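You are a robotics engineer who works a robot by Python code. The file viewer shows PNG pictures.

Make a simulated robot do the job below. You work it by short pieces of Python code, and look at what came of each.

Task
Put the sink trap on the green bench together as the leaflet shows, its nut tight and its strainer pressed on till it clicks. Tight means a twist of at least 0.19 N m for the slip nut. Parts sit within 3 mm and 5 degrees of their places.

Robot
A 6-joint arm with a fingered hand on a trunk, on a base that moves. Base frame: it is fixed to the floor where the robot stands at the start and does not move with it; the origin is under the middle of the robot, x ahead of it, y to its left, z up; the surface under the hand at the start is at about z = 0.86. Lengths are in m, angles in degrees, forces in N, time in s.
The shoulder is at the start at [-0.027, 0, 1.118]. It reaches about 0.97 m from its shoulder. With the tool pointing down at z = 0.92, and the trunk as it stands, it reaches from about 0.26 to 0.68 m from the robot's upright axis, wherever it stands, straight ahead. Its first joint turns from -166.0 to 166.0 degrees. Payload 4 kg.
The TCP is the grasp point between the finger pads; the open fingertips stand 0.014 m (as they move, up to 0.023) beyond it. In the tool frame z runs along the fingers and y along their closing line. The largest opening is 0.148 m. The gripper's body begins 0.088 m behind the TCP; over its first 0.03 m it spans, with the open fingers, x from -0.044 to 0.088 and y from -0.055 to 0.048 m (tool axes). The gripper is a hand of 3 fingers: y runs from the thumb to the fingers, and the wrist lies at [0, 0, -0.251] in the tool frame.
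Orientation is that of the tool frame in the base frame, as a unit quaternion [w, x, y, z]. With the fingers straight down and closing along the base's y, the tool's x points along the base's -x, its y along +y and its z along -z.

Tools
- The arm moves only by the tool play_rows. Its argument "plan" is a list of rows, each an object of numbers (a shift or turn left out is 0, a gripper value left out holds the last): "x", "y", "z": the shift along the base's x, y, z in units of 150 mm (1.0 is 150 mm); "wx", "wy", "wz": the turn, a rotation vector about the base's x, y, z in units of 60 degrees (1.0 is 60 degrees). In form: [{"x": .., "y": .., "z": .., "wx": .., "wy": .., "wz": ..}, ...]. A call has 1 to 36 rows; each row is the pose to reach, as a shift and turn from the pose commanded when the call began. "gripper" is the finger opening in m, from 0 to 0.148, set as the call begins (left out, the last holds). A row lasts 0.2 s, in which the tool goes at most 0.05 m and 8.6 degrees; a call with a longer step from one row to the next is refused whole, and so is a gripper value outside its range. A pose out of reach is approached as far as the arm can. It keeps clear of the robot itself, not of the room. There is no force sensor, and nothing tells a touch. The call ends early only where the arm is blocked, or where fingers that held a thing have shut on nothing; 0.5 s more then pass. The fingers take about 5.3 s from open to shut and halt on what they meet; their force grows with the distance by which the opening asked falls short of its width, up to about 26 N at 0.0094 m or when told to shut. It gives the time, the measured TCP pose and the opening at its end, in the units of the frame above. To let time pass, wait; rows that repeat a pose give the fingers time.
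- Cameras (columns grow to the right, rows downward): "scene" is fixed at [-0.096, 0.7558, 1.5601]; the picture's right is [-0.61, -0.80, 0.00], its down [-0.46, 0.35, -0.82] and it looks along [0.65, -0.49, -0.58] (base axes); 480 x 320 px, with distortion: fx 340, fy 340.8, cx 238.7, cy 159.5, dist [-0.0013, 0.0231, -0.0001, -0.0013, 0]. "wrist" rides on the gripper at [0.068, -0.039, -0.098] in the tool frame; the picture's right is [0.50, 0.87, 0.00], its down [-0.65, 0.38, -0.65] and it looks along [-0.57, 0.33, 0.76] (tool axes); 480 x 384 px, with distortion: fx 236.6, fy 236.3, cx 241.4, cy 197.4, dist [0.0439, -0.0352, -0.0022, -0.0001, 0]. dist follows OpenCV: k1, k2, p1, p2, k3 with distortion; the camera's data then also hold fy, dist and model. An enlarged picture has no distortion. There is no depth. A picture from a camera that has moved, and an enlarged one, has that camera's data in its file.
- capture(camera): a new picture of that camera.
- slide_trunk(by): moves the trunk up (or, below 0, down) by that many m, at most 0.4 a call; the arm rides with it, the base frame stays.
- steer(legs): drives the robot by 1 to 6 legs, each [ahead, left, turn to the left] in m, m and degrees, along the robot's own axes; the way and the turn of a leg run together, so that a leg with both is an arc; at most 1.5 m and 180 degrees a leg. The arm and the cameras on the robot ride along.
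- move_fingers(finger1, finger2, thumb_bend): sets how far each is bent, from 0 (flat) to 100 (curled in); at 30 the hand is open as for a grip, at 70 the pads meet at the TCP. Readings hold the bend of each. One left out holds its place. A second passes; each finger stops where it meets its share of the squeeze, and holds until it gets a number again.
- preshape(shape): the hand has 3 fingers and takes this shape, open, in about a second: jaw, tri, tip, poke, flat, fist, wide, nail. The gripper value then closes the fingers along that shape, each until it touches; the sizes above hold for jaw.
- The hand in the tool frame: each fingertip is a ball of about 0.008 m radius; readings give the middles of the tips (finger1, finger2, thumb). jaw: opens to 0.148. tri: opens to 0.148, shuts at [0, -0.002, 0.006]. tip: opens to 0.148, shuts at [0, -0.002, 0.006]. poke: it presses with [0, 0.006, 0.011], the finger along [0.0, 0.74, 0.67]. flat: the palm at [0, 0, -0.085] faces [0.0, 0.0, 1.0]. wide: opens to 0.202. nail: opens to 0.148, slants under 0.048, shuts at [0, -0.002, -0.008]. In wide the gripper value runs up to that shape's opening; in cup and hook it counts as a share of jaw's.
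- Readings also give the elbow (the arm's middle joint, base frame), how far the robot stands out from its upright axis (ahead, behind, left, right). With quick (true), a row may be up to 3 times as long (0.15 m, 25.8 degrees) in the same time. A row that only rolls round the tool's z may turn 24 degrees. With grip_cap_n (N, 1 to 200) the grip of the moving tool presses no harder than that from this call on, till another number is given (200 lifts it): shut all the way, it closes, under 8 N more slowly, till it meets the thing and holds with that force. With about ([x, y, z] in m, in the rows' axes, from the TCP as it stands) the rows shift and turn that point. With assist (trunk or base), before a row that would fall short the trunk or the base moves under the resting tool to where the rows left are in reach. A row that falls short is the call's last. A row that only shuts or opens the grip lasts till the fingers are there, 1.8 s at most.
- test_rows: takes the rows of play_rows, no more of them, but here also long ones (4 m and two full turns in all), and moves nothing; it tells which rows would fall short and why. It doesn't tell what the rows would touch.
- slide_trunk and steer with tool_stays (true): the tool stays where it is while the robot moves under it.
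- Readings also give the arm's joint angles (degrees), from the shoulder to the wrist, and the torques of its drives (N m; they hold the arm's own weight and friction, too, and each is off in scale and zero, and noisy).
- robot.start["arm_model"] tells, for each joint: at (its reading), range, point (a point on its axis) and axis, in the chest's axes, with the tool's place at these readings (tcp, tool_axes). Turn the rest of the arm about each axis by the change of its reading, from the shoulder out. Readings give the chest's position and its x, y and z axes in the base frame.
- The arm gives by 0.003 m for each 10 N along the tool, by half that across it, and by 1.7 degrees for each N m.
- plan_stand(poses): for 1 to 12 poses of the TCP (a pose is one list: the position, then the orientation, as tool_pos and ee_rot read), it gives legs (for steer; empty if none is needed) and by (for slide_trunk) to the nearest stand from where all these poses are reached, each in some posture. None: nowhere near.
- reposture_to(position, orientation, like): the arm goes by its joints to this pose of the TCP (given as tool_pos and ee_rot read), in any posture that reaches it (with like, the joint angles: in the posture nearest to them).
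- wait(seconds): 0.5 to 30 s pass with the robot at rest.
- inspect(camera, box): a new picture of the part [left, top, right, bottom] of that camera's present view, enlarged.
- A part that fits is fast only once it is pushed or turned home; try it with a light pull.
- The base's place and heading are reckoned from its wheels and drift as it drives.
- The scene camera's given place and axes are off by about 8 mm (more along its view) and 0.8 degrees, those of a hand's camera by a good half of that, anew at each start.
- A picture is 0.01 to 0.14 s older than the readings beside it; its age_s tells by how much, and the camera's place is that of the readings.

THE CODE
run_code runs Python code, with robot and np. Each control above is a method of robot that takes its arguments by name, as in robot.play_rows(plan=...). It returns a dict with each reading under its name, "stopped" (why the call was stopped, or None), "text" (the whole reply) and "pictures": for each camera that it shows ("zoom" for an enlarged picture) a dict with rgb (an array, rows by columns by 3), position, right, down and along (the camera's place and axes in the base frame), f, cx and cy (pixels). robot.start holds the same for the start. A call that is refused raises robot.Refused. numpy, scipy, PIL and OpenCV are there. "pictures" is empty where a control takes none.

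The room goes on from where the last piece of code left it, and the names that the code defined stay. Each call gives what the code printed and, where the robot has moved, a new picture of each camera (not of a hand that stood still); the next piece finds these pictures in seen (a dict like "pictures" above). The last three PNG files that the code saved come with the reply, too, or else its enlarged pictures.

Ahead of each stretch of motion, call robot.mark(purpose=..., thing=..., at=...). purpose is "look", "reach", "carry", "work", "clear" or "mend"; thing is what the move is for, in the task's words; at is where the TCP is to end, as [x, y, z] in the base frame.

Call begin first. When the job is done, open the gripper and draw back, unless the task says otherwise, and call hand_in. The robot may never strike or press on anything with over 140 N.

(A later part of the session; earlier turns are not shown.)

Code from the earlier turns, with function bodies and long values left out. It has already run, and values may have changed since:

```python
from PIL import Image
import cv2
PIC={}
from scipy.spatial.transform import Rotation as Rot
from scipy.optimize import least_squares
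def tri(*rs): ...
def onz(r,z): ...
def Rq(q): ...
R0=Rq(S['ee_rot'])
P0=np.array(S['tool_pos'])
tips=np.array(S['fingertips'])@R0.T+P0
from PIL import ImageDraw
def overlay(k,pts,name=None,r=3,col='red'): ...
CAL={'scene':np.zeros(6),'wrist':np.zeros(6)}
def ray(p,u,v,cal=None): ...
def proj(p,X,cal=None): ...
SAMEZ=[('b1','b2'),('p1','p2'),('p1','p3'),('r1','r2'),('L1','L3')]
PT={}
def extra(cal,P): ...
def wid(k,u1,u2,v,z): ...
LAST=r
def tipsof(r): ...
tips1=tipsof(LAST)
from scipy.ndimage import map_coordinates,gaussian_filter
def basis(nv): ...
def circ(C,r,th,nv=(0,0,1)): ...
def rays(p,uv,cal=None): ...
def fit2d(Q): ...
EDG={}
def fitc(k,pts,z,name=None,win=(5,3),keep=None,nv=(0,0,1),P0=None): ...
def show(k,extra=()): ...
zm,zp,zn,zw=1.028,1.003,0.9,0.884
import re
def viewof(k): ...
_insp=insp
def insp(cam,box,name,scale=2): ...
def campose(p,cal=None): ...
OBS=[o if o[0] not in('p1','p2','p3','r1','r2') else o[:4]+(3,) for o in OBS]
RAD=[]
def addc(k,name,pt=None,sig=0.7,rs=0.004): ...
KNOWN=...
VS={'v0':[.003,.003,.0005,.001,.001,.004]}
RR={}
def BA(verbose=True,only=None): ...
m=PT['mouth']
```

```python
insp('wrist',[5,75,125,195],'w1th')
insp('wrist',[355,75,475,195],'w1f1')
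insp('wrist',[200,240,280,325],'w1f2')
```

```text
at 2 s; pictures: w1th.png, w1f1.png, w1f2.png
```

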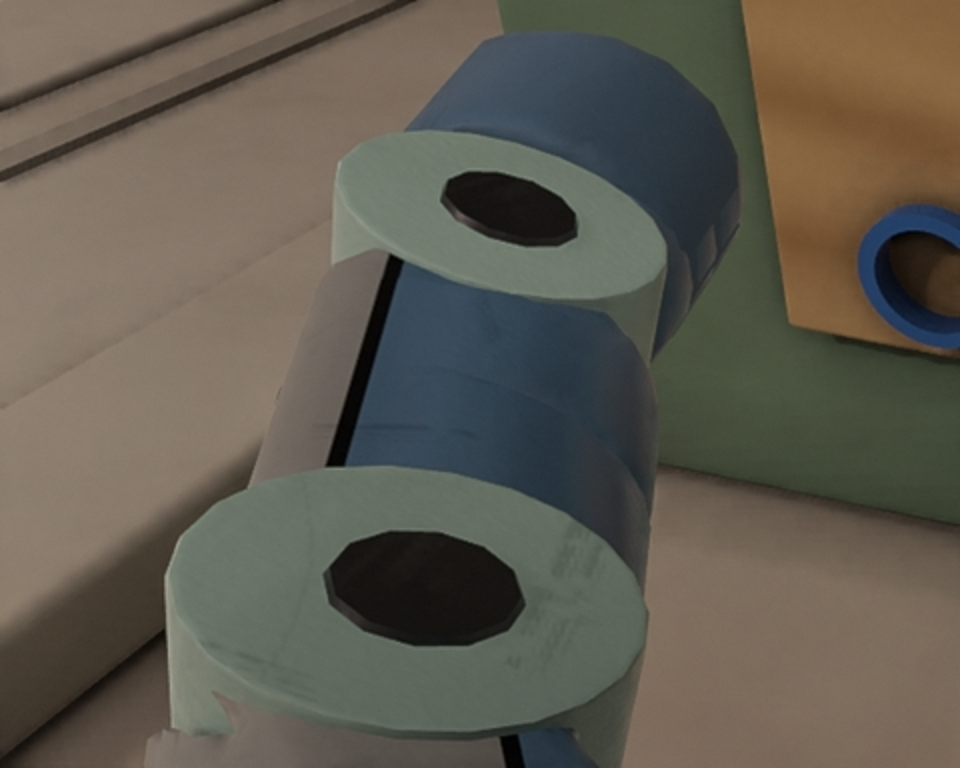

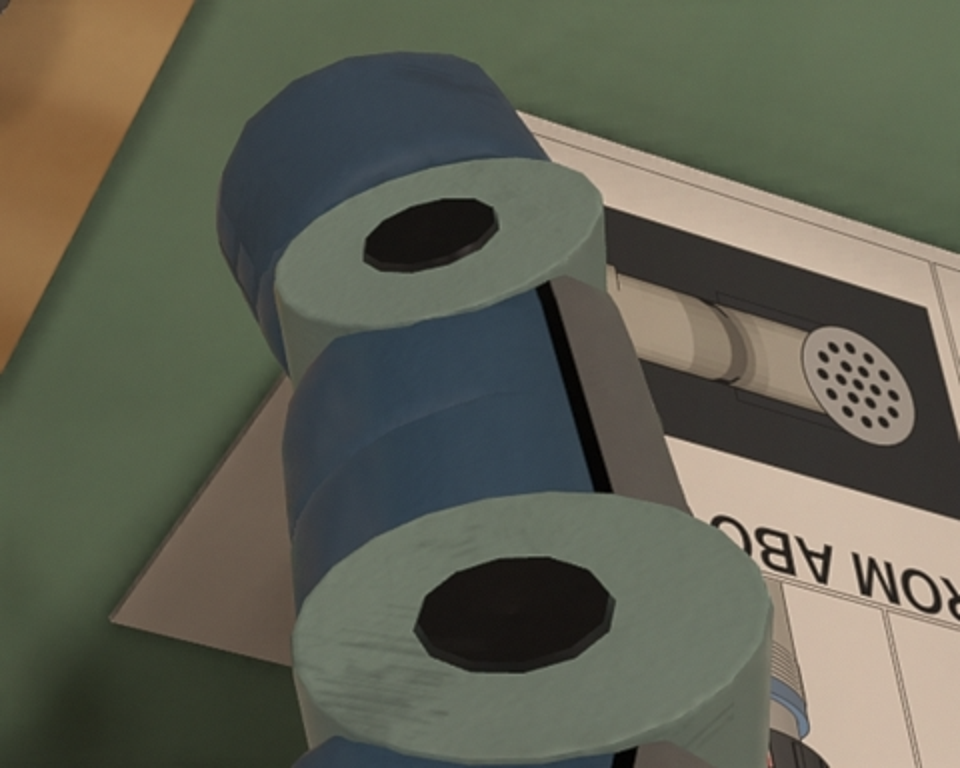

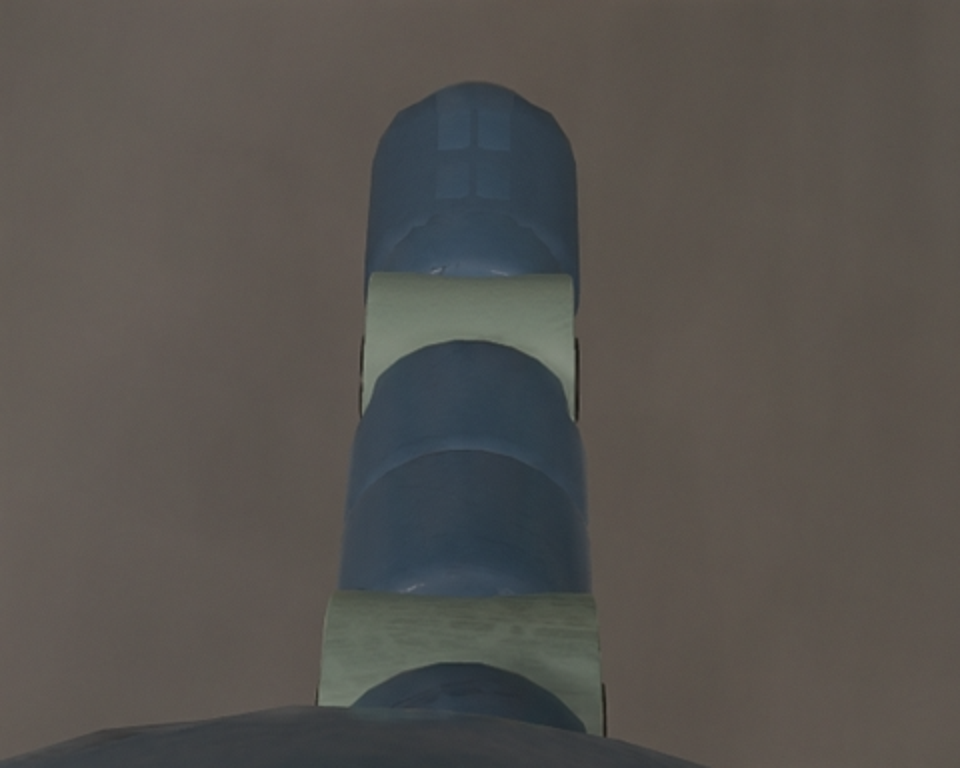

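```python
R1=Rq(LAST['ee_rot']);P1=np.array(LAST['tool_pos'])
# the tool pose, more finely, from the camera's own given pose
for k,R_,P_ in [('w0all',R0,P0),('w1all',R1,P1)]:
    p=PIC[k];campose(p);print(R_.T@(p['position']-P_));print((R_.T@p['M']).T)
ANG={'f1':30,'f2':150,'th':270}
PINS={'d':[('th','w1th',510,205.5,4),('f1','w1f1',431,232.5,4),('f2','w1f2',359,375,3,'L'),('f2','w1f2',580,378,3,'R'),
 ('f2','s1f',212,382,1),('f1','s1f',466,482,1),('th','s1f',606,372,1)],
 'p':[('th','w1th',424,584,4),('f1','w1f1',515,610,4),('f2','w1f2',313,738,8,'L'),('f2','w1f2',607,741,8,'R'),('f2','s1f',247,292,1),('f1','s1f',466,370,1),('th','s1f',595,287,1)]}
def pinres(cal,verbose=False):
    out=[]
    for j,l in PINS.items():
        rs=[];W=[]
        for o in l:
            oo,d=ray(o[1],o[2],o[3],cal);oo=R1.T@(oo-P1);d=R1.T@d;a_=np.radians(ANG[o[0]])
            B=np.array([[np.cos(a_),np.sin(a_),0],[-np.sin(a_),np.cos(a_),0],[0,0,1]]);oo=B@oo;d=B@d
            sg=np.sign(oo[1]) if len(o)<6 else (1 if o[5]=='L' else -1)
            oo[1]*=sg;d[1]*=sg;rs.append((oo,d));W.append(2*PIC[o[1]]['f']/np.linalg.norm(oo-[0.075,0,-0.02])/o[4])
        A=sum(w*w*(np.eye(3)-np.outer(d,d)) for (oo,d),w in zip(rs,W));b_=sum(w*w*(np.eye(3)-np.outer(d,d))@oo for (oo,d),w in zip(rs,W));X=np.linalg.solve(A,b_)
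        rr=[np.cross(X-oo,d)*w for (oo,d),w in zip(rs,W)];out+=list(np.ravel(rr))
        if verbose: print(j,X,np.linalg.norm(rr,axis=1))
    return out
def extra(cal,P): return pinres(cal)
BA(only=['pipe','mouth','nut','str','b1','c1','c2']);pinres(CAL,True);
```

```text
[ 0.0673 -0.0382 -0.0967]
[[ 0.5002  0.8659 -0.0012]
 [-0.6562  0.3781 -0.653 ]
 [-0.565   0.3275  0.7573]]
[ 0.0696 -0.0391 -0.0966]
[[ 0.5013  0.8653  0.0023]
 [-0.6533  0.3802 -0.6548]
 [-0.5674  0.3268  0.7558]]
cost 18.738909623724766 100
scene [ 3.07 -2.23  9.46] [-0.27  1.78 -0.12] sd [2.38 2.49 6.07] [0.12 0.12 0.1 ]
wrist [ 0.82  6.01 -6.96] [ 0.01 -0.22 -0.52] sd [0.51 0.58 1.05] [0.12 0.16 0.11]
v0 [-0.11 -0.82  0.04] [-0.01 -0.01  0.  ] sd [1.34 1.15 0.45] [0.05 0.06 0.12]
v1 [0.01 0.02 0.01] [0. 0. 0.] sd [0.3  0.3  0.29] [0.05 0.05 0.06]
b1 [0.4743 0.2077 0.8731] [1.3 1.5 2.4] [(1.0, 0.2), (0.5, 0.4), (-0.7, 0.5)]
c1 [ 0.8313 -0.0262  1.0839] [2.1 1.3 1.5] [(0.2, -0.2), (-0.0, -0.5)]
c2 [0.7393 0.2945 1.0839] [1.7 2.2 1.5] [(-0.2, -0.0), (-0.1, 1.0)]
mouth [ 0.6212 -0.0252  1.0287] [0.5 0.6 1.3] [(-0.0, -0.1), (-0.1, -0.0)]
nut [0.6689 0.1374 0.9005] [0.9 1.1 2.1] [(0.1, 0.3), (-0.1, -0.0), (0.2, 0.1)]
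pipe [0.6722 0.2107 1.0043] [0.8 1.3 1.5] [(-0.1, -0.0), (0.1, -0.1), (-0.1, -0.1)]
str [0.5646 0.1429 0.9052] [0.9 1.1 2. ] [(0.0, -0.2), (0.1, -0.6), (0.0, 0.5)]
[[3.3, -0.2], [5.6, 1.3], [1.3, -0.4], [0.6, -0.9], [3.1, -0.8], [-0.7, 1.0]]
{'mouth.i': array([37.7086, 37.626 ]), 'pipe.i': array([25.3977, 25.3113, 25.6267]), 'nut.i': array([32.6254, 32.6938, 32.864 ])}
d [ 0.0779  0.0086 -0.0163] [1.3427 0.9686 1.196  0.7124 0.504  1.165  0.9835]
p [ 0.0663  0.0089 -0.0482] [1.2201 0.7248 0.9695 0.7978 1.116  1.0369 1.0307]
at 2 s; pictures: none, as the robot has not moved
```

```python
r=robot.capture(camera='wrist');print(r['text']);print({k:v for k,v in r['pictures']['wrist'].items() if k!='rgb'});print(r.keys())
print({k:v for k,v in LAST['pictures'].get('wrist',{}).items() if k!='rgb'})
for k in ['w1m','w1all','w1f2']: print(PIC[k]['position'],PIC[k]['along'])
t=robot.test_rows(plan=[{'x':0.0}]);print(t['text'],t.keys())
```

```text
taken
{'position': array([ 0.5492, -0.0212,  1.3248]), 'right': array([-0.4978,  0.8673, -0.0005]), 'down': array([0.6547, 0.3763, 0.6555]), 'along': array([ 0.5687,  0.326 , -0.7552]), 'f': 236.6, 'cx': 241.4, 'cy': 197.4, 'fy': 236.3, 'dist': array([ 0.0439, -0.0352, -0.0022, -0.0001,  0.    ]), 'model': 'radial', 'age_s': 0.045}
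dict_keys(['stopped', 'text', 'taken', 'pictures'])
{}
[ 0.5492 -0.0212  1.3248] [ 0.5687  0.326  -0.7552]
[ 0.5492 -0.0212  1.3248] [ 0.5687  0.326  -0.7552]
[ 0.5492 -0.0212  1.3248] [ 0.5687  0.326  -0.7552]
every row is in reach
fingertips at the last pose, as now bent (base frame): [[0.547, 0.06, 1.222], [0.689, 0.059, 1.222], [0.618, -0.064, 1.222]] dict_keys(['stopped', 'text', 'every row is in reach', 'fingertips at the last pose, as now bent (base frame)', 'pictures'])
at 2 s; pictures: scene, wrist
```

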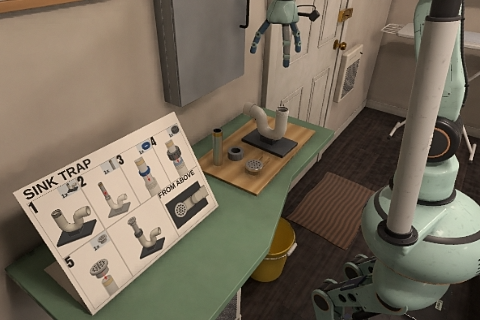

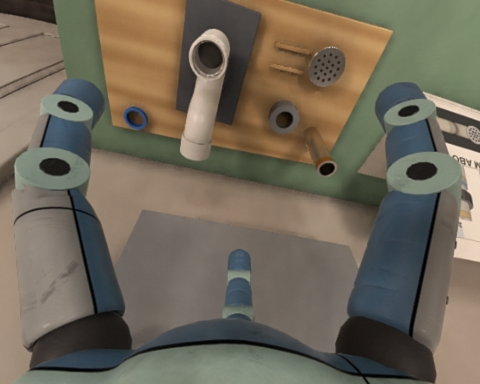

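```python
tl=np.radians(40.87)
MM=np.array([[0.5,np.sqrt(3)/2,0],[-np.cos(tl)*np.sqrt(3)/2,np.cos(tl)/2,-np.sin(tl)],[-np.sin(tl)*np.sqrt(3)/2,np.sin(tl)/2,np.cos(tl)]]).T
MP=np.array([0.0679,-0.0392,-0.098])
def toolpose(p):
    if isinstance(p,str): p=PIC[p]
    M=np.stack([p['right'],p['down'],p['along']],1);U,_,Vt=np.linalg.svd(M);M=U@Vt
    R=M@MM.T;return np.array(p['position'])-R@MP,R
RD=Rq([0,0,1,0])
def rv(R): return np.degrees(Rot.from_matrix(R@RD.T).as_rotvec())
P0,R0=toolpose('w0all');P1,R1=toolpose('w1all');print(P0,rv(R0),P1,rv(R1))
TI=np.array([[0.071,0.041,0.0058],[-0.071,0.041,0.0058],[0,-0.082,0.0058]])
tips=TI@R0.T+P0;tips1=TI@R1.T+P1
KNOWN=[(tips[0],'s0f',584,561,8),(tips[1],'s0f',238,399,8),(tips[2],'s0f',671,383,8),(tips1[0],'s1f',488,552,3),(tips1[1],'s1f',204,437,3),(tips1[2],'s1f',590,425,3)]
BA(only=['pipe','mouth','nut','str','b1','c1','c2']);pinres(CAL,True);
for P in [[0.672,0.21,1.06],[0.672,0.21,0.99],[0.62,-0.025,1.17],[0.82,-0.11,0.89],[0.566,0.14,0.9]]:
    d=(np.array(P)-P1)/0.15;print(robot.test_rows(plan=[dict(zip('xyz',d.tolist()))])['text'])
```

```text
[0.4211 0.131  1.2271] [0.0115 0.0079 0.0136] [0.6174 0.0179 1.2269] [ 0.0178 -0.0923 -0.1425]
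cost 17.87914095622147 100
scene [ 4.73  0.08 13.03] [-0.2   1.77 -0.14] sd [2.36 2.47 6.06] [0.12 0.12 0.1 ]
wrist [ 1.69  3.87 -6.36] [-0.02 -0.21 -0.61] sd [0.51 0.58 1.05] [0.12 0.16 0.11]
v0 [ 0.32 -1.34 -0.  ] [-0.01 -0.   -0.01] sd [1.34 1.15 0.45] [0.05 0.06 0.12]
v1 [-0.    0.02  0.03] [0. 0. 0.] sd [0.3  0.3  0.29] [0.05 0.05 0.06]
b1 [0.4731 0.2068 0.8727] [1.3 1.5 2.4] [(1.2, 0.3), (0.4, 0.5), (-0.6, 0.6)]
c1 [ 0.8291 -0.0258  1.0831] [2.1 1.2 1.5] [(0.1, -0.3), (-0.1, -0.4)]
c2 [0.7369 0.2936 1.0831] [1.7 2.2 1.5] [(-0.1, 0.1), (0.1, 0.7)]
mouth [ 0.6198 -0.0251  1.028 ] [0.5 0.6 1.3] [(-0.0, -0.1), (-0.2, -0.1)]
nut [0.6672 0.1369 0.9002] [0.9 1.1 2.1] [(0.1, 0.3), (-0.1, -0.0), (0.2, 0.1)]
pipe [0.6703 0.2101 1.0036] [0.8 1.3 1.4] [(-0.1, 0.1), (0.1, -0.2), (-0.0, -0.1)]
str [0.5632 0.1424 0.9047] [0.9 1.1 2. ] [(0.2, -0.1), (0.1, -0.5), (0.0, 0.6)]
[[-4.3, -2.0], [-2.8, 0.6], [-3.5, -1.0], [0.1, -0.4], [1.2, -0.7], [0.1, 0.9]]
{'mouth.i': array([37.5787, 37.4962]), 'pipe.i': array([25.3126, 25.2351, 25.5326]), 'nut.i': array([32.5105, 32.5909, 32.7443])}
d [ 0.0777  0.0086 -0.0162] [1.2861 1.1457 1.1914 0.5188 0.4705 0.9044 0.9125]
p [ 0.066  0.009 -0.048] [1.204  0.7521 0.9644 0.6051 1.1376 0.8926 1.2493]
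every row is in reach
fingertips at the last pose, as now bent (base frame): [[0.602, 0.252, 1.055], [0.744, 0.251, 1.055], [0.672, 0.129, 1.055]]
every row is in reach
fingertips at the last pose, as now bent (base frame): [[0.602, 0.252, 0.985], [0.744, 0.251, 0.985], [0.672, 0.129, 0.985]]
every row is in reach
fingertips at the last pose, as now bent (base frame): [[0.55, 0.017, 1.165], [0.692, 0.016, 1.165], [0.62, -0.106, 1.165]]
every row is in reach
fingertips at the last pose, as now bent (base frame): [[0.75, -0.068, 0.885], [0.892, -0.069, 0.885], [0.82, -0.191, 0.885]]
every row is in reach
fingertips at the last pose, as now bent (base frame): [[0.496, 0.182, 0.895], [0.638, 0.181, 0.895], [0.566, 0.059, 0.895]]
at 2 s; pictures: scene, wrist
```

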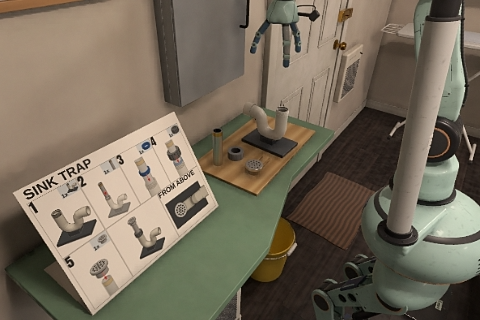

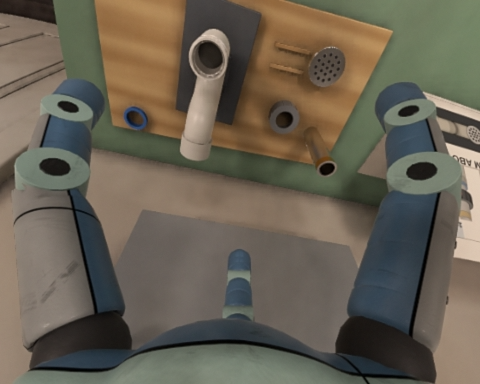

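```python
from scipy.interpolate import CubicSpline
from scipy.spatial.transform import Slerp
CMD={'P':P1+np.array([0.0007,0.001,0.0007]),'R':R1.copy()}
def Rz(deg): return Rot.from_euler('z',deg,degrees=True).as_matrix()@RD
def rows_for(poses):
    out=[]
    for P,R in poses:
        d=(np.asarray(P)-CMD['P'])/0.15;w=np.degrees(Rot.from_matrix(R@CMD['R'].T).as_rotvec())/60
        out.append(dict(zip(['x','y','z','wx','wy','wz'],[float(v) for v in np.r_[d,w]])))
    return out
def path(wps,R=None,step=0.03,n=None,rad=0.03):
    """polyline with rounded corners, eased in and out"""
    W=[CMD['P']]+[np.array(w,float) for w in wps];pts=[W[0]]
    for i in range(1,len(W)-1):
        a_,b_,c_=W[i-1],W[i],W[i+1];la=np.linalg.norm(b_-a_);lc=np.linalg.norm(c_-b_);q=min(rad,la*(1 if i==1 else .5),lc*(1 if i==len(W)-2 else .5))
        s_,e_=b_+(a_-b_)/la*q,b_+(c_-b_)/lc*q
        pts+=[(1-t)**2*s_+2*t*(1-t)*b_+t*t*e_ for t in np.linspace(0,1,12)]
    pts.append(W[-1]);pts=np.array(pts);L=np.r_[0,np.cumsum(np.linalg.norm(np.diff(pts,axis=0),axis=1))]
    R=CMD['R'] if R is None else R;w=Rot.from_matrix(R@CMD['R'].T).as_rotvec()
    n=n or int(max(1,np.ceil(1.5*L[-1]/step),np.ceil(1.5*np.degrees(np.linalg.norm(w))/8)))
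    t=np.arange(1,n+1)/n;s=3*t**2-2*t**3
    return [(np.array([np.interp(x*L[-1],L,pts[:,i]) for i in range(3)]),Rot.from_rotvec(w*x).as_matrix()@CMD['R']) for x in s]
LOG=[]
def play(poses,**kw):
    global LAST
    r=robot.play_rows(plan=rows_for(poses),**kw);LAST=r
    CMD['P']=np.array(poses[-1][0],float);CMD['R']=poses[-1][1].copy()
    report(r);return r
def report(r):
    pw=r['pictures'].get('wrist') or robot.capture(camera='wrist')['pictures']['wrist']
    Pc,Rc=toolpose(pw);r['Pc']=Pc;r['Rc']=Rc;LOG.append((CMD['P'].copy(),CMD['R'].copy(),r))
    print('t',r['clock'],'STOPPED '+str(r['stopped']) if r['stopped'] else '','cmd',CMD['P'],'read-cmd',((np.array(r['tool_pos'])-CMD['P'])*1000).round(1),'cam-cmd',((Pc-CMD['P'])*1000).round(1),'rot',np.degrees(Rot.from_matrix(Rc@CMD['R'].T).as_rotvec()).round(2))
    print('  grip',r['grip_width'],r['bend'],r['fingertips'],'\n  q',r['joint angles'],'tau',r['joint torques'])
    if r['stopped']: print(r['text'])
T=[0.6703,0.2101,1.04]
robot.mark(purpose='reach',thing='tailpipe',at=[0.6703,0.2101,0.99])
r=play(path([[0.665,0.20,1.09],T],R=RD,rad=0.05),gripper=0.058)
print(r['text'])
insp('wrist',[180,80,300,200],'w2p');insp('wrist',[0,0,480,384],'w2all');insp('scene',[160,20,280,170],'s2')
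```

```text
t 5.2  cmd [0.6703 0.2101 1.04  ] read-cmd [ 0.3 -0.6 -0.8] cam-cmd [-0.3 -1.  -0.9] rot [ 0.    0.06 -0.24]
  grip 0.0569 [55.0, 55.0, 55.0] [[0.0323, 0.0174, 0.0057], [-0.0323, 0.0184, 0.0062], [-0.0002, -0.0373, 0.0063]] 
  q [-34.5, 31.2, 0.0, 75.0, -4.9, 67.3, -53.9] tau [-0.66, -19.44, -0.36, -8.11, 0.1, 0.09, 0.03]
clock: 5.2
tool_pos: [0.6706, 0.2095, 1.0392]
ee_rot: [0.0, 0.002, 1.0, 0.001]
grip_width: 0.0569
shape: jaw
bend: [55.0, 55.0, 55.0]
fingertips: [[0.0323, 0.0174, 0.0057], [-0.0323, 0.0184, 0.0062], [-0.0002, -0.0373, 0.0063]]
joint angles: [-34.5, 31.2, 0.0, 75.0, -4.9, 67.3, -53.9]
joint torques: [-0.66, -19.44, -0.36, -8.11, 0.1, 0.09, 0.03]
elbow: [0.3992, 0.0172, 1.3869]
joints allow a turn about the tool's z of: [220.0, -110.0]
trunk travel left (down, up): [-0.268, 0.049]
robot x, y, heading: [0.1925, -0.111, -0.0]
stands out: [0.539, 0.283, 0.377, 0.26]
chest position: [0.1409, -0.1118, 1.1212]
chest axes: [[0.9902, -0.0034, -0.1394], [0.0035, 1.0, 0.0], [0.1394, -0.0005, 0.9902]]
at 5 s; pictures: scene, wrist, w2p.png, w2all.png, s2.png
```

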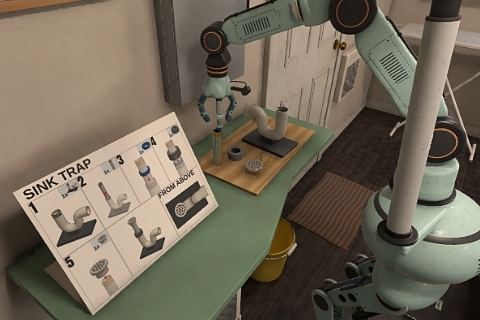

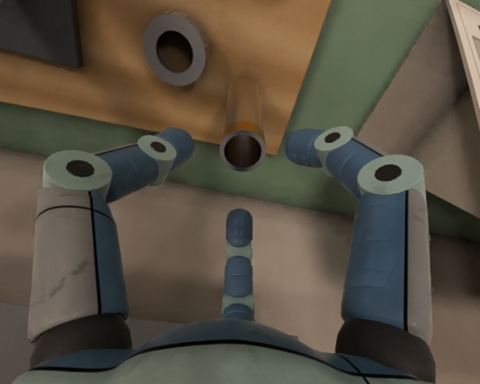

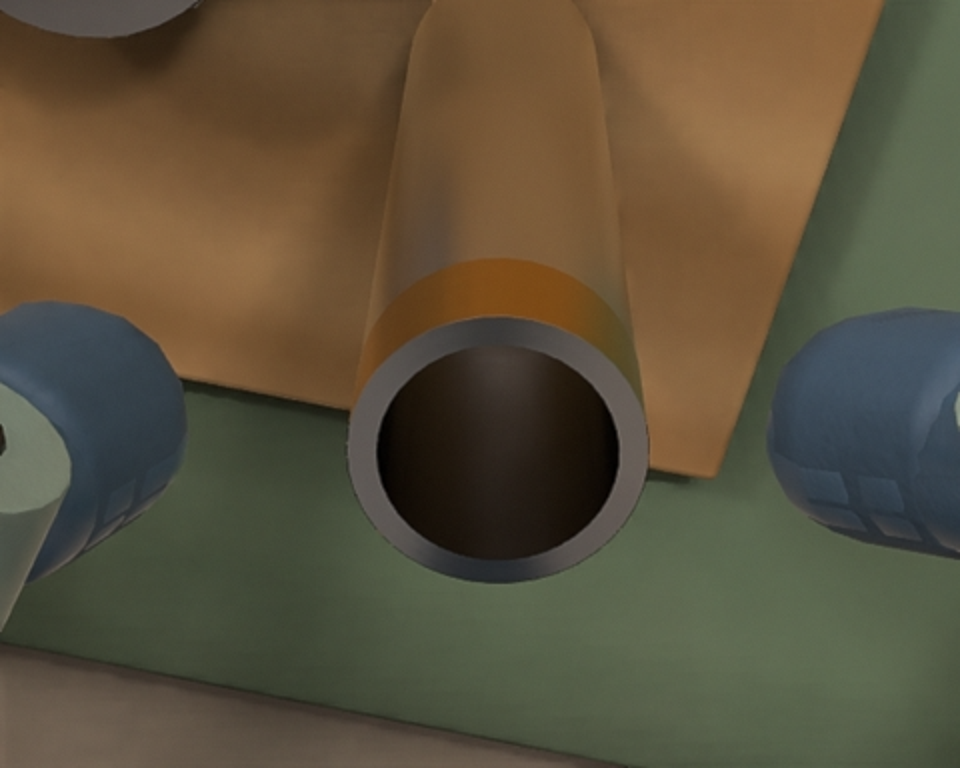

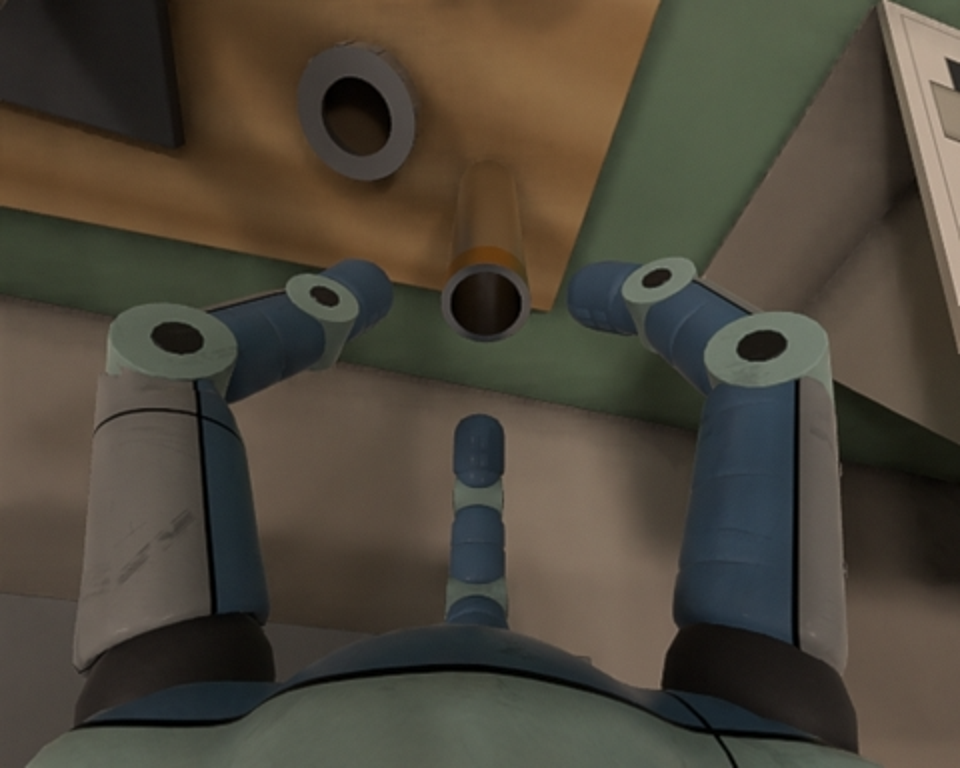

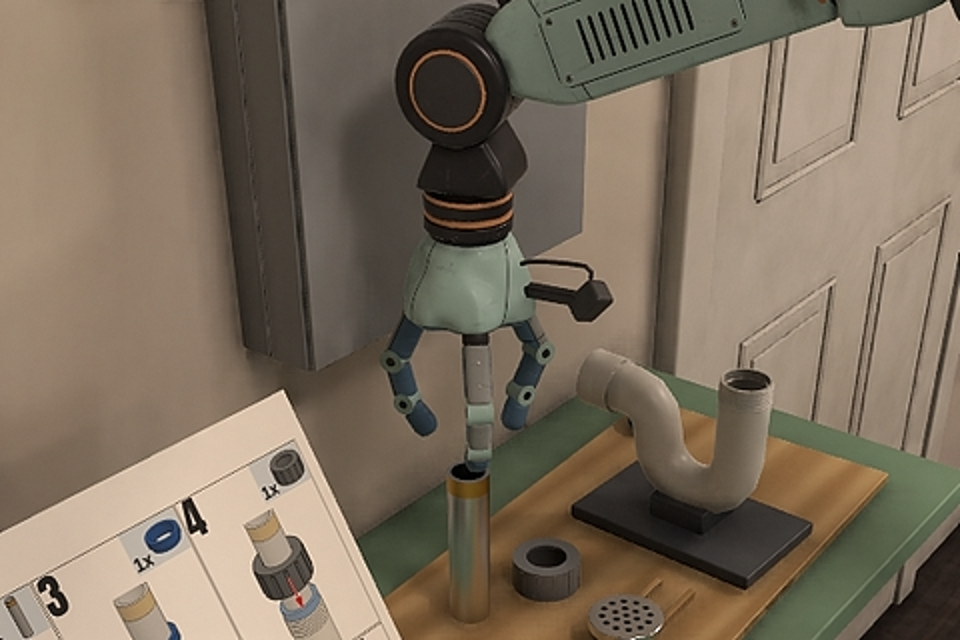

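```python
def auto(k,name,C,r,win=(8,4,3),**kw):
    return fitc(k,proj(k,circ(C,r,np.arange(6))),C[2],name,win=win,**kw)
fitc('w2p',[(377,452),(498,341),(620,452),(498,561)],PT['pipe'][2],'pipe.i')
fitc('w2p',[(347,452),(498,317),(650,452),(498,584)],PT['pipe'][2],'pipe.o')
insp('wrist',[120,0,230,100],'w2n');auto('w2n','nut.i',PT['nut'],0.01625,win=(14,5,3))
insp('scene',[190,85,250,145],'s2f')
P2,R2=toolpose('w2p');rt=0.0371
def tipsI(rt): return np.array([[rt*np.cos(a),rt*np.sin(a),0.006] for a in np.radians([30,150,270])])
tips2=tipsI(rt)@R2.T+P2
show('w2n');show('s2f',[tips2]);print(proj('s2f',tips2),P2)
```

```text
w2p pipe.i [0.6707 0.2114 1.0036] D 25.34 n 171 rms 0.027
w2p pipe.o [0.6707 0.2115 1.0036] D 31.54 n 163 rms 0.096
w2n nut.i [0.6675 0.1389 0.9002] D 32.54 n 171 rms 0.024
[[464.895  460.7914]
 [337.1172 372.1273]
 [554.5879 360.4229]] [0.67   0.2091 1.0391]
at 5 s; pictures: s2f.png, w2n_o.png, s2f_o.png
```

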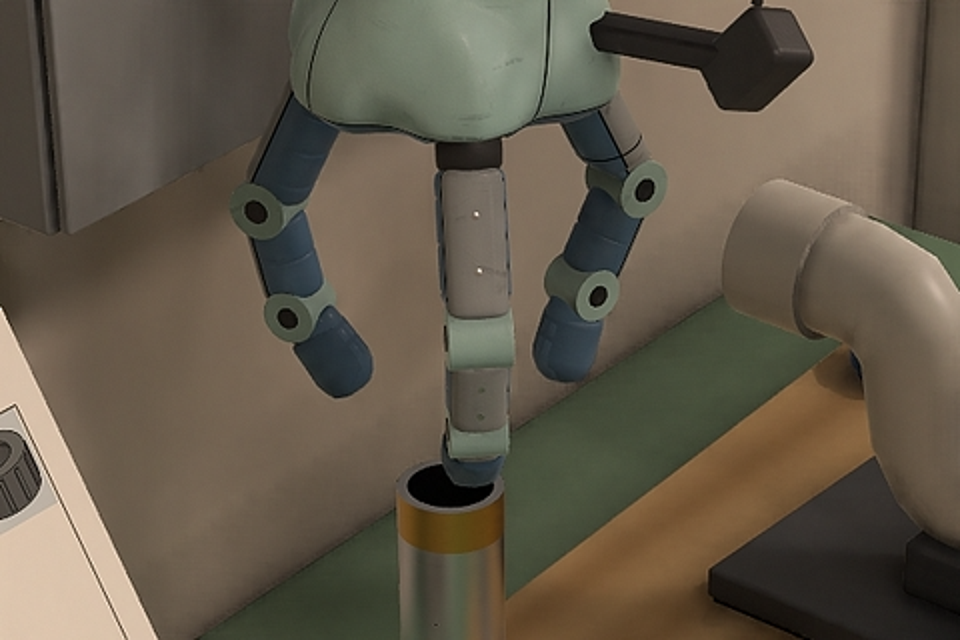

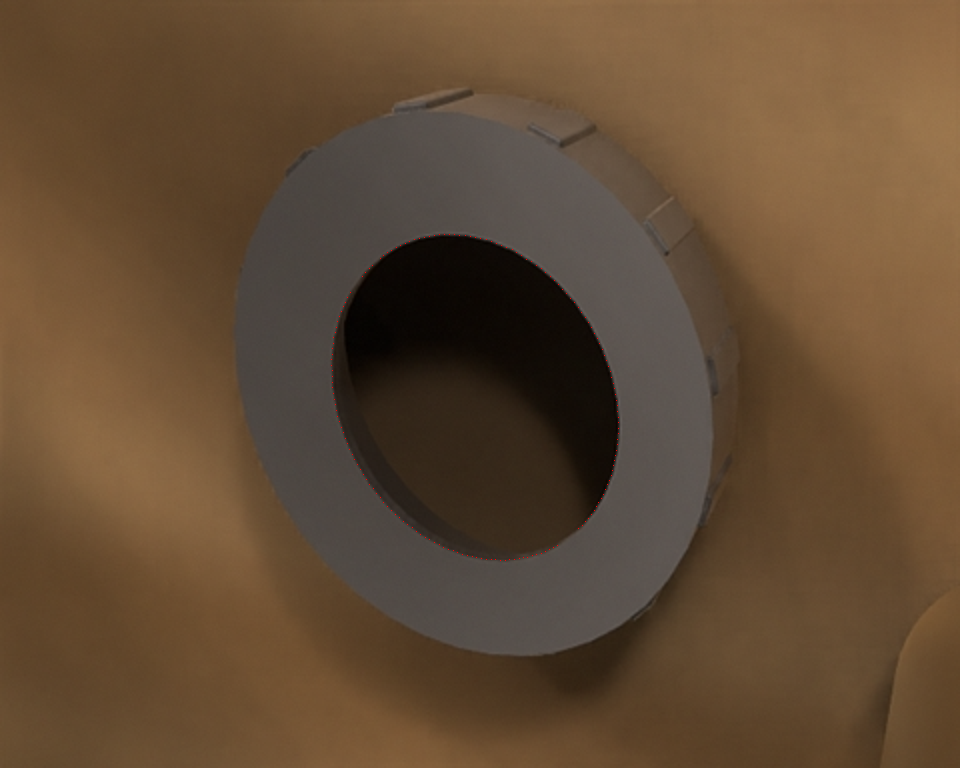

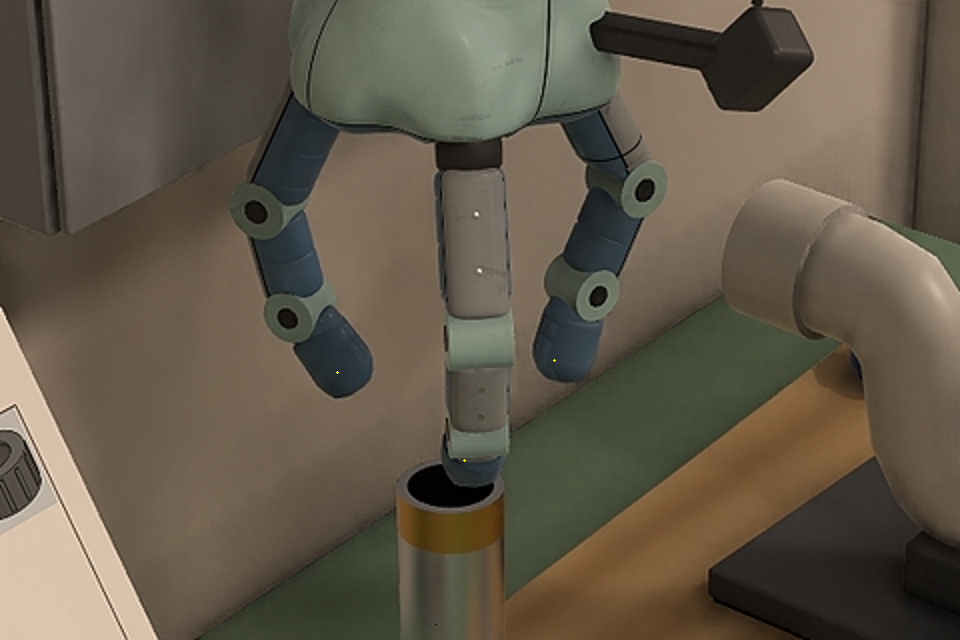

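```python
def truepose(k,cal=None):
    cal=cal or CAL;p=PIC[k];P,R=toolpose(p);v=p['view']
    if v not in cal: return P,R
    Rv=cv2.Rodrigues(np.array(cal[v][3:]))[0];o=np.array(p['position'])
    return o+cal[v][:3]+Rv@(P-o),Rv@R
HK=[('w0all',TI[0],'s0f',584,561,3),('w0all',TI[1],'s0f',238,399,3),('w0all',TI[2],'s0f',671,383,3),('w1all',TI[0],'s1f',488,552,3),('w1all',TI[1],'s1f',204,437,3),('w1all',TI[2],'s1f',590,425,3)]
HK+=[('w2p',X,'s2f',u,v,3) for X,(u,v) in zip(tipsI(rt),[(472,459),(344,370),(561,357)])]
KNOWN=[]
PINS={'d1':('w1all',PINS['d']),'p1':('w1all',PINS['p']),
'd2':('w2p',[('th','w2all',324,295,1.5),('f1','w2all',656,277,1.5),('f2','s2f',288,318,1.5),('th','s2f',598,296,1.5),('f1','s2f',446,441,2,'L')]),
'p2':('w2p',[('th','w2all',177,337,1.5),('f1','w2all',762,344,1.5),('f2','s2f',256,212,1.5),('th','s2f',645,190,1.5),('f1','s2f',446,342,2,'L')])}
del PINS['d2']
def pinres(cal,verbose=False):
    out=[]
    for j,(kk,l) in PINS.items():
        rs=[];W=[];Pt,Rt=truepose(kk,cal)
        for o in l:
            oo,d=ray(o[1],o[2],o[3],cal);oo=Rt.T@(oo-Pt);d=Rt.T@d;a_=np.radians(ANG[o[0]])
            B=np.array([[np.cos(a_),np.sin(a_),0],[-np.sin(a_),np.cos(a_),0],[0,0,1]]);oo=B@oo;d=B@d
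            sg=np.sign(oo[1]) if len(o)<6 or o[1][0]=='s' else (1 if o[5]=='L' else -1)
            oo[1]*=sg;d[1]*=sg;rs.append((oo,d));W.append(2*PIC[o[1]]['f']/np.linalg.norm(oo-[0.075,0,-0.02])/o[4])
        A=sum(w*w*(np.eye(3)-np.outer(d,d)) for (oo,d),w in zip(rs,W));b_=sum(w*w*(np.eye(3)-np.outer(d,d))@oo for (oo,d),w in zip(rs,W));X=np.linalg.solve(A,b_)
        rr=[np.cross(X-oo,d)*w for (oo,d),w in zip(rs,W)];out+=list(np.ravel(rr))
        if verbose: print(j,X,np.linalg.norm(rr,axis=1))
    return out
def extra(cal,P):
    r=pinres(cal)
    for kk,X,k,u,v,s in HK:
        Pt,Rt=truepose(kk,cal);r+=list((proj(k,Pt+Rt@X,cal)-[u,v])/s)
    return r
class DD(dict):
    def get(s,k,d=None): return s[k] if k in s else [.0008]*3+[.002]*3
VS=DD({'v0':[.003,.003,.0008,.002,.002,.004]})
addc('w2p','pipe.i',rs=0.002);addc('w2n','nut.i',rs=0.002)
OBS+=[('b4','w2p',718,478,4),('b4','w0c',722,622,2),('p2','w2all',176,149,1.5)]
SAMEZ.append(('b1','b4'))
BA(only=['pipe','mouth','nut','str','b1','b4']);pinres(CAL,True)
Pt,Rt=truepose('w2p');print(Pt,rv(Rt),'pipe-hand',(PT['pipe']-Pt)*1000)
```

```text
cost 33.278818892820375 131
scene [ 3.54 -0.49  8.27] [-0.29  1.76 -0.14] sd [2.42 2.16 3.47] [0.12 0.13 0.11]
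wrist [ 2.12  4.2  -6.62] [ 0.   -0.3  -0.58] sd [0.36 0.38 0.63] [0.1  0.14 0.1 ]
v0 [-0.64 -0.47 -0.04] [ 0.04 -0.04 -0.02] sd [1.13 1.06 0.61] [0.09 0.09 0.12]
v1 [0.31 0.69 0.18] [-0.    0.05 -0.02] sd [0.68 0.77 0.6 ] [0.08 0.08 0.09]
v2 [-0.27 -0.59 -0.12] [-0.03 -0.05  0.02] sd [0.68 0.75 0.67] [0.08 0.1  0.1 ]
b1 [0.473  0.2083 0.8712] [1.1 1.1 1.5] [(0.9, 0.5), (0.3, 0.4), (-0.6, 0.4)]
b4 [0.7182 0.2903 0.8712] [1.5 1.4 1.6] [(1.8, 0.4), (-0.9, -0.1)]
mouth [ 0.62   -0.0245  1.0273] [0.8 0.9 0.8] [(-0.0, -0.1), (-0.2, -0.1)]
nut [0.6678 0.1381 0.8988] [0.9 0.9 1.2] [(0.2, 0.5), (0.4, 0.0), (0.1, 0.2), (-0.2, -0.1)]
pipe [0.671  0.2113 1.0028] [0.8 0.8 0.9] [(-0.2, -0.0), (-0.3, -0.3), (0.5, -0.2), (0.3, 0.2)]
str [0.5634 0.1435 0.9035] [0.9 0.9 1.2] [(0.1, -0.1), (0.1, -0.4), (0.0, 0.4)]
[]
{'mouth.i': array([37.7274, 37.6498]), 'pipe.i': array([25.393 , 25.3448, 25.6508, 25.5545]), 'nut.i': array([32.643 , 32.7395, 32.8949, 32.7794])}
d1 [ 0.0778  0.0085 -0.0165] [0.5104 1.899  0.8718 0.9326 0.1888 0.9337 0.6627]
p1 [ 0.0661  0.0089 -0.0483] [1.9591 1.1896 0.7555 0.8411 1.5393 0.8977 1.1944]
p2 [ 0.0599  0.0089 -0.0447] [1.5149 2.1618 1.8148 2.4719 1.2196]
[0.6698 0.2085 1.0391] [-0.0302  0.0057 -0.2205] pipe-hand [  1.2625   2.821  -36.268 ]
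at 5 s; pictures: none, as the robot has not moved
```

```python
T=CMD['P']+[0.001,0.00265,0];T[2]=0.970
robot.mark(purpose='reach',thing='tailpipe',at=T.tolist())
play(path([[T[0],T[1],1.02],T],step=0.02),gripper=0.046)
r=play([(T,RD)],gripper=0.0,grip_cap_n=16)
insp('wrist',[150,100,330,330],'w3p');insp('scene',[190,105,250,170],'s3')
```

```text
t 6.9  cmd [0.6713 0.2128 0.97  ] read-cmd [-0.3  0.4  1.9] cam-cmd [-0.6  0.6 -0.3] rot [-0.07 -0.01 -0.23]
  grip 0.0452 [58.0, 58.0, 58.0] [[0.026, 0.0156, 0.0061], [-0.027, 0.0157, 0.0061], [-0.0001, -0.0301, 0.0054]] 
  q [-34.2, 35.7, 0.0, 78.9, -5.3, 58.8, -53.3] tau [-0.91, -19.78, -0.68, -7.15, 0.04, -0.05, 0.02]
t 8.3  cmd [0.6713 0.2128 0.97  ] read-cmd [-0.9 -0.2  1.7] cam-cmd [-0.8 -0.2 -0.4] rot [-0.04 -0.01 -0.21]
  grip 0.0277 [64.0, 63.0, 63.0] [[0.0183, 0.0097, 0.0048], [-0.0189, 0.0109, 0.0056], [0.0005, -0.0203, 0.0056]] 
  q [-34.2, 35.8, 0.0, 78.9, -5.3, 58.8, -53.3] tau [-1.4, -20.15, -0.25, -7.98, 0.06, 0.03, 0.03]
at 8 s; pictures: scene, wrist, w3p.png, s3.png
```

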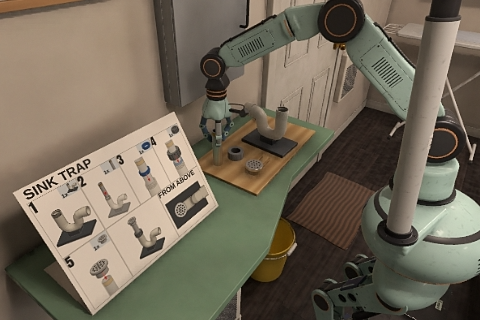

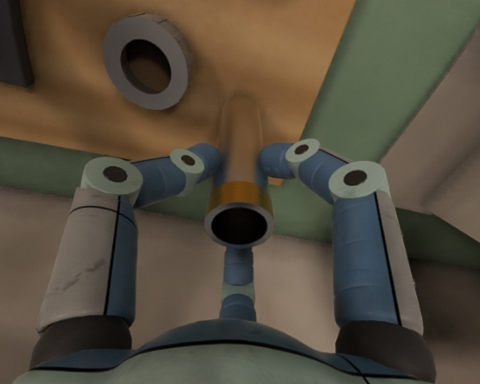

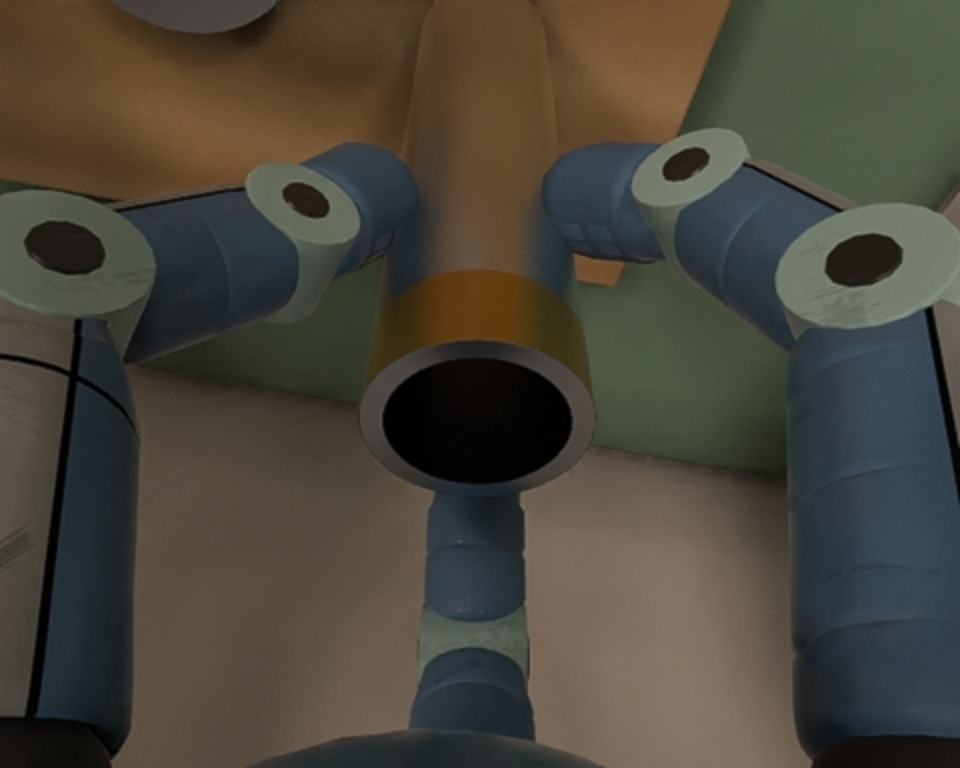

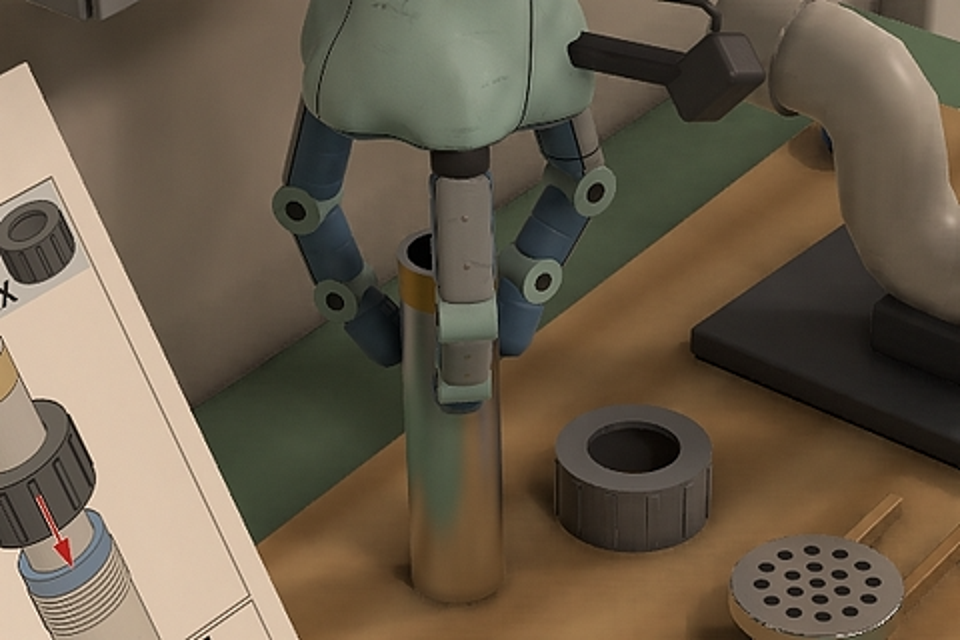

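```python
m=PT['mouth'].copy()
T=np.array([m[0]+0.0002,m[1]-0.0003,1.136])
robot.mark(purpose='carry',thing='tailpipe',at=[float(T[0]),float(T[1]),1.085])
c=CMD['P']
play(path([[c[0],c[1],1.03],[0.645,0.12,1.155],[T[0],T[1],1.165],T],step=0.035,rad=0.04))
insp('wrist',[190,50,290,150],'w4b');insp('wrist',[190,165,290,255],'w4t');insp('scene',[255,50,315,122],'s4')
```

```text
t 12.0  cmd [ 0.6202 -0.0248  1.136 ] read-cmd [ 0.6 -1.   0.3] cam-cmd [ 0.8 -0.5  1.3] rot [ 0.02  0.   -0.17]
  grip 0.0277 [64.0, 63.0, 63.0] [[0.0181, 0.0107, 0.0049], [-0.0189, 0.0109, 0.0056], [0.0005, -0.0203, 0.0056]] 
  q [-12.0, 5.1, 0.0, 97.8, -1.8, 69.4, -77.5] tau [0.28, -12.7, -0.23, -7.97, -0.06, -0.06, 0.07]
at 12 s; pictures: scene, wrist, w4b.png, w4t.png, s4.png
```

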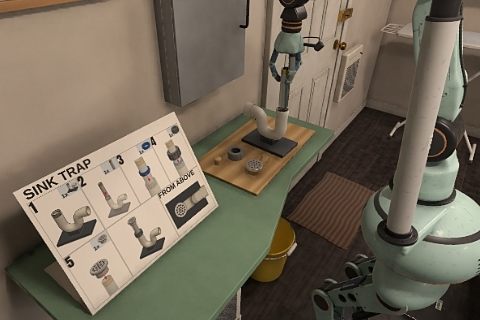

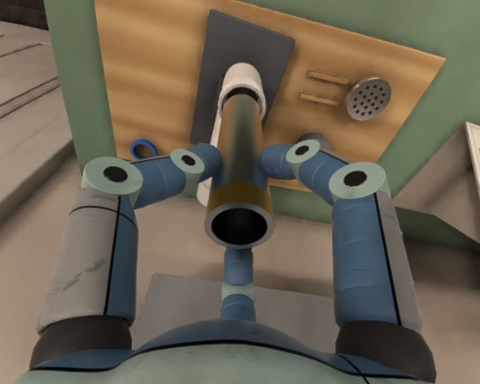

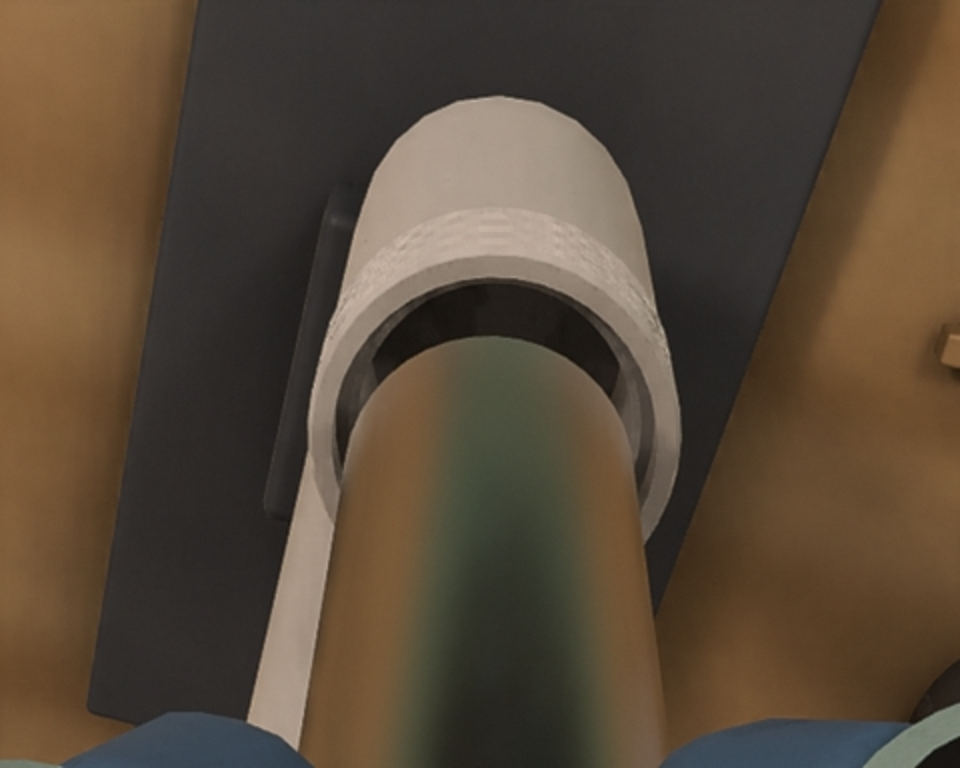

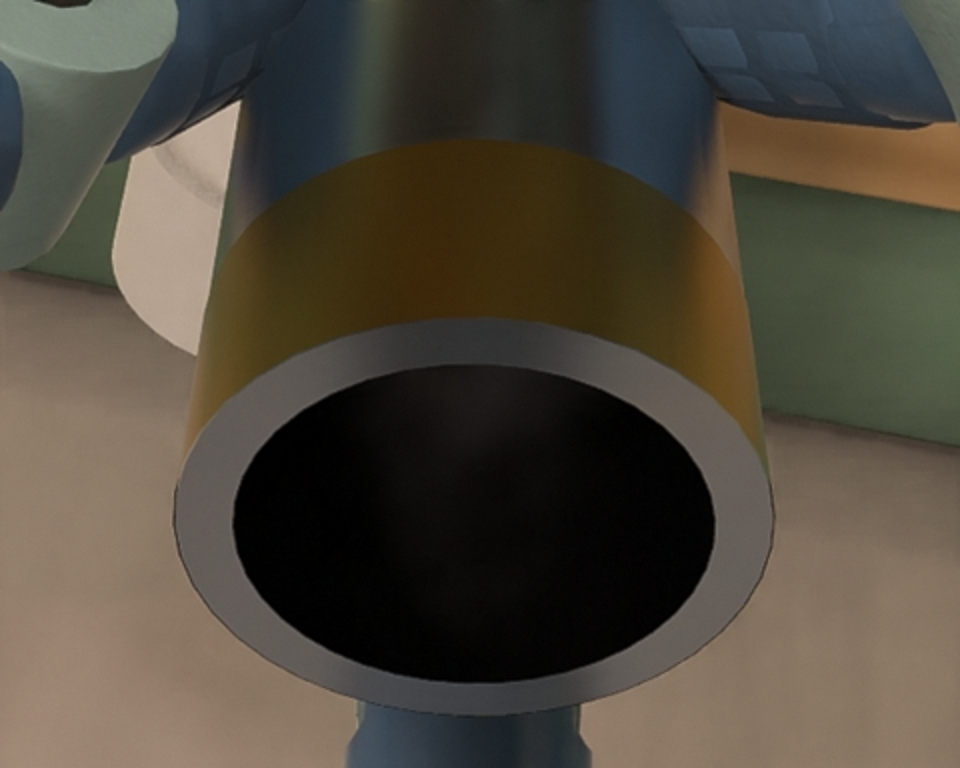

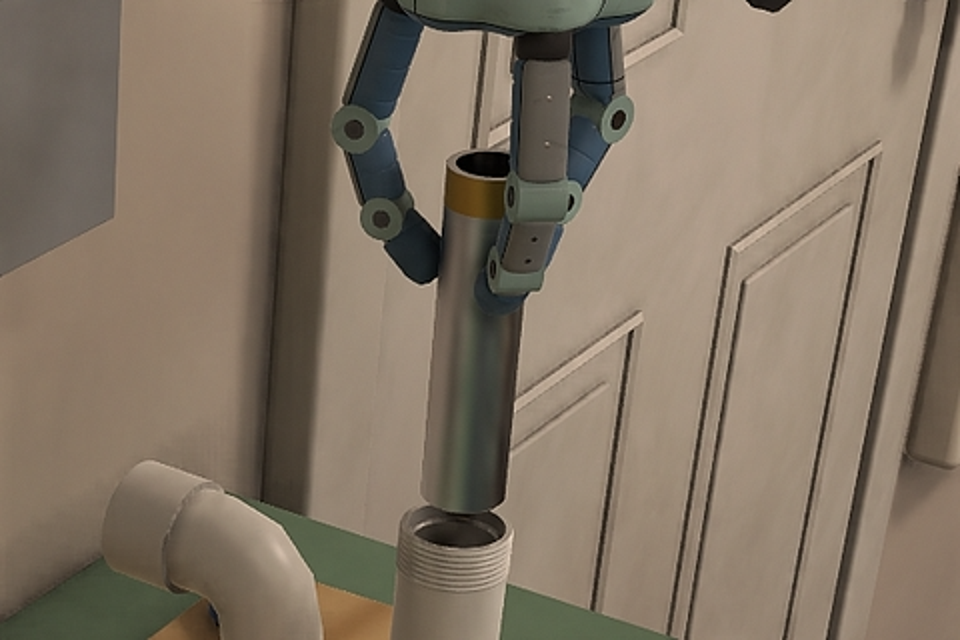

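```python
insp('scene',[265,92,301,120],'s4b')
zb=1.039
fitc('w4b',[(334,430),(495,278),(654,430),(380,318),(610,320)],m[2],'mouth.i',keep=lambda u,v:(v<470)&(abs(u-495)>70),win=(3,2))
fitc('w4b',[(350,430),(380,385),(495,336),(600,382),(628,432)],zb,'pb',keep=lambda u,v:v<425)
fitc('w4t',[(233,520),(475,364),(714,520),(475,682)],zb+0.1316,'pt.i')
fitc('w4t',[(175,515),(475,318),(773,520),(475,715)],zb+0.1316,'pt.o')
auto('s4b','mouth.i',m,0.01885,win=(3,2))
show('w4b');show('s4b',[circ(EDG[('w4b','pb')]['C'],0.0158,np.linspace(0,6.28,40))])
```

```text
w4b mouth.i [ 0.6213 -0.0245  1.0273] D 37.44 n 37 rms 0.055
w4b pb [ 0.6217 -0.0248  1.039 ] D 32.47 n 62 rms 0.018
w4t pt.i [ 0.6218 -0.024   1.1706] D 25.50 n 149 rms 0.075
w4t pt.o [ 0.6219 -0.024   1.1706] D 31.85 n 110 rms 0.088
s4b mouth.i [ 0.6202 -0.0243  1.0273] D 37.59 n 130 rms 0.078
at 12 s; pictures: s4b.png, w4b_o.png, s4b_o.png
```

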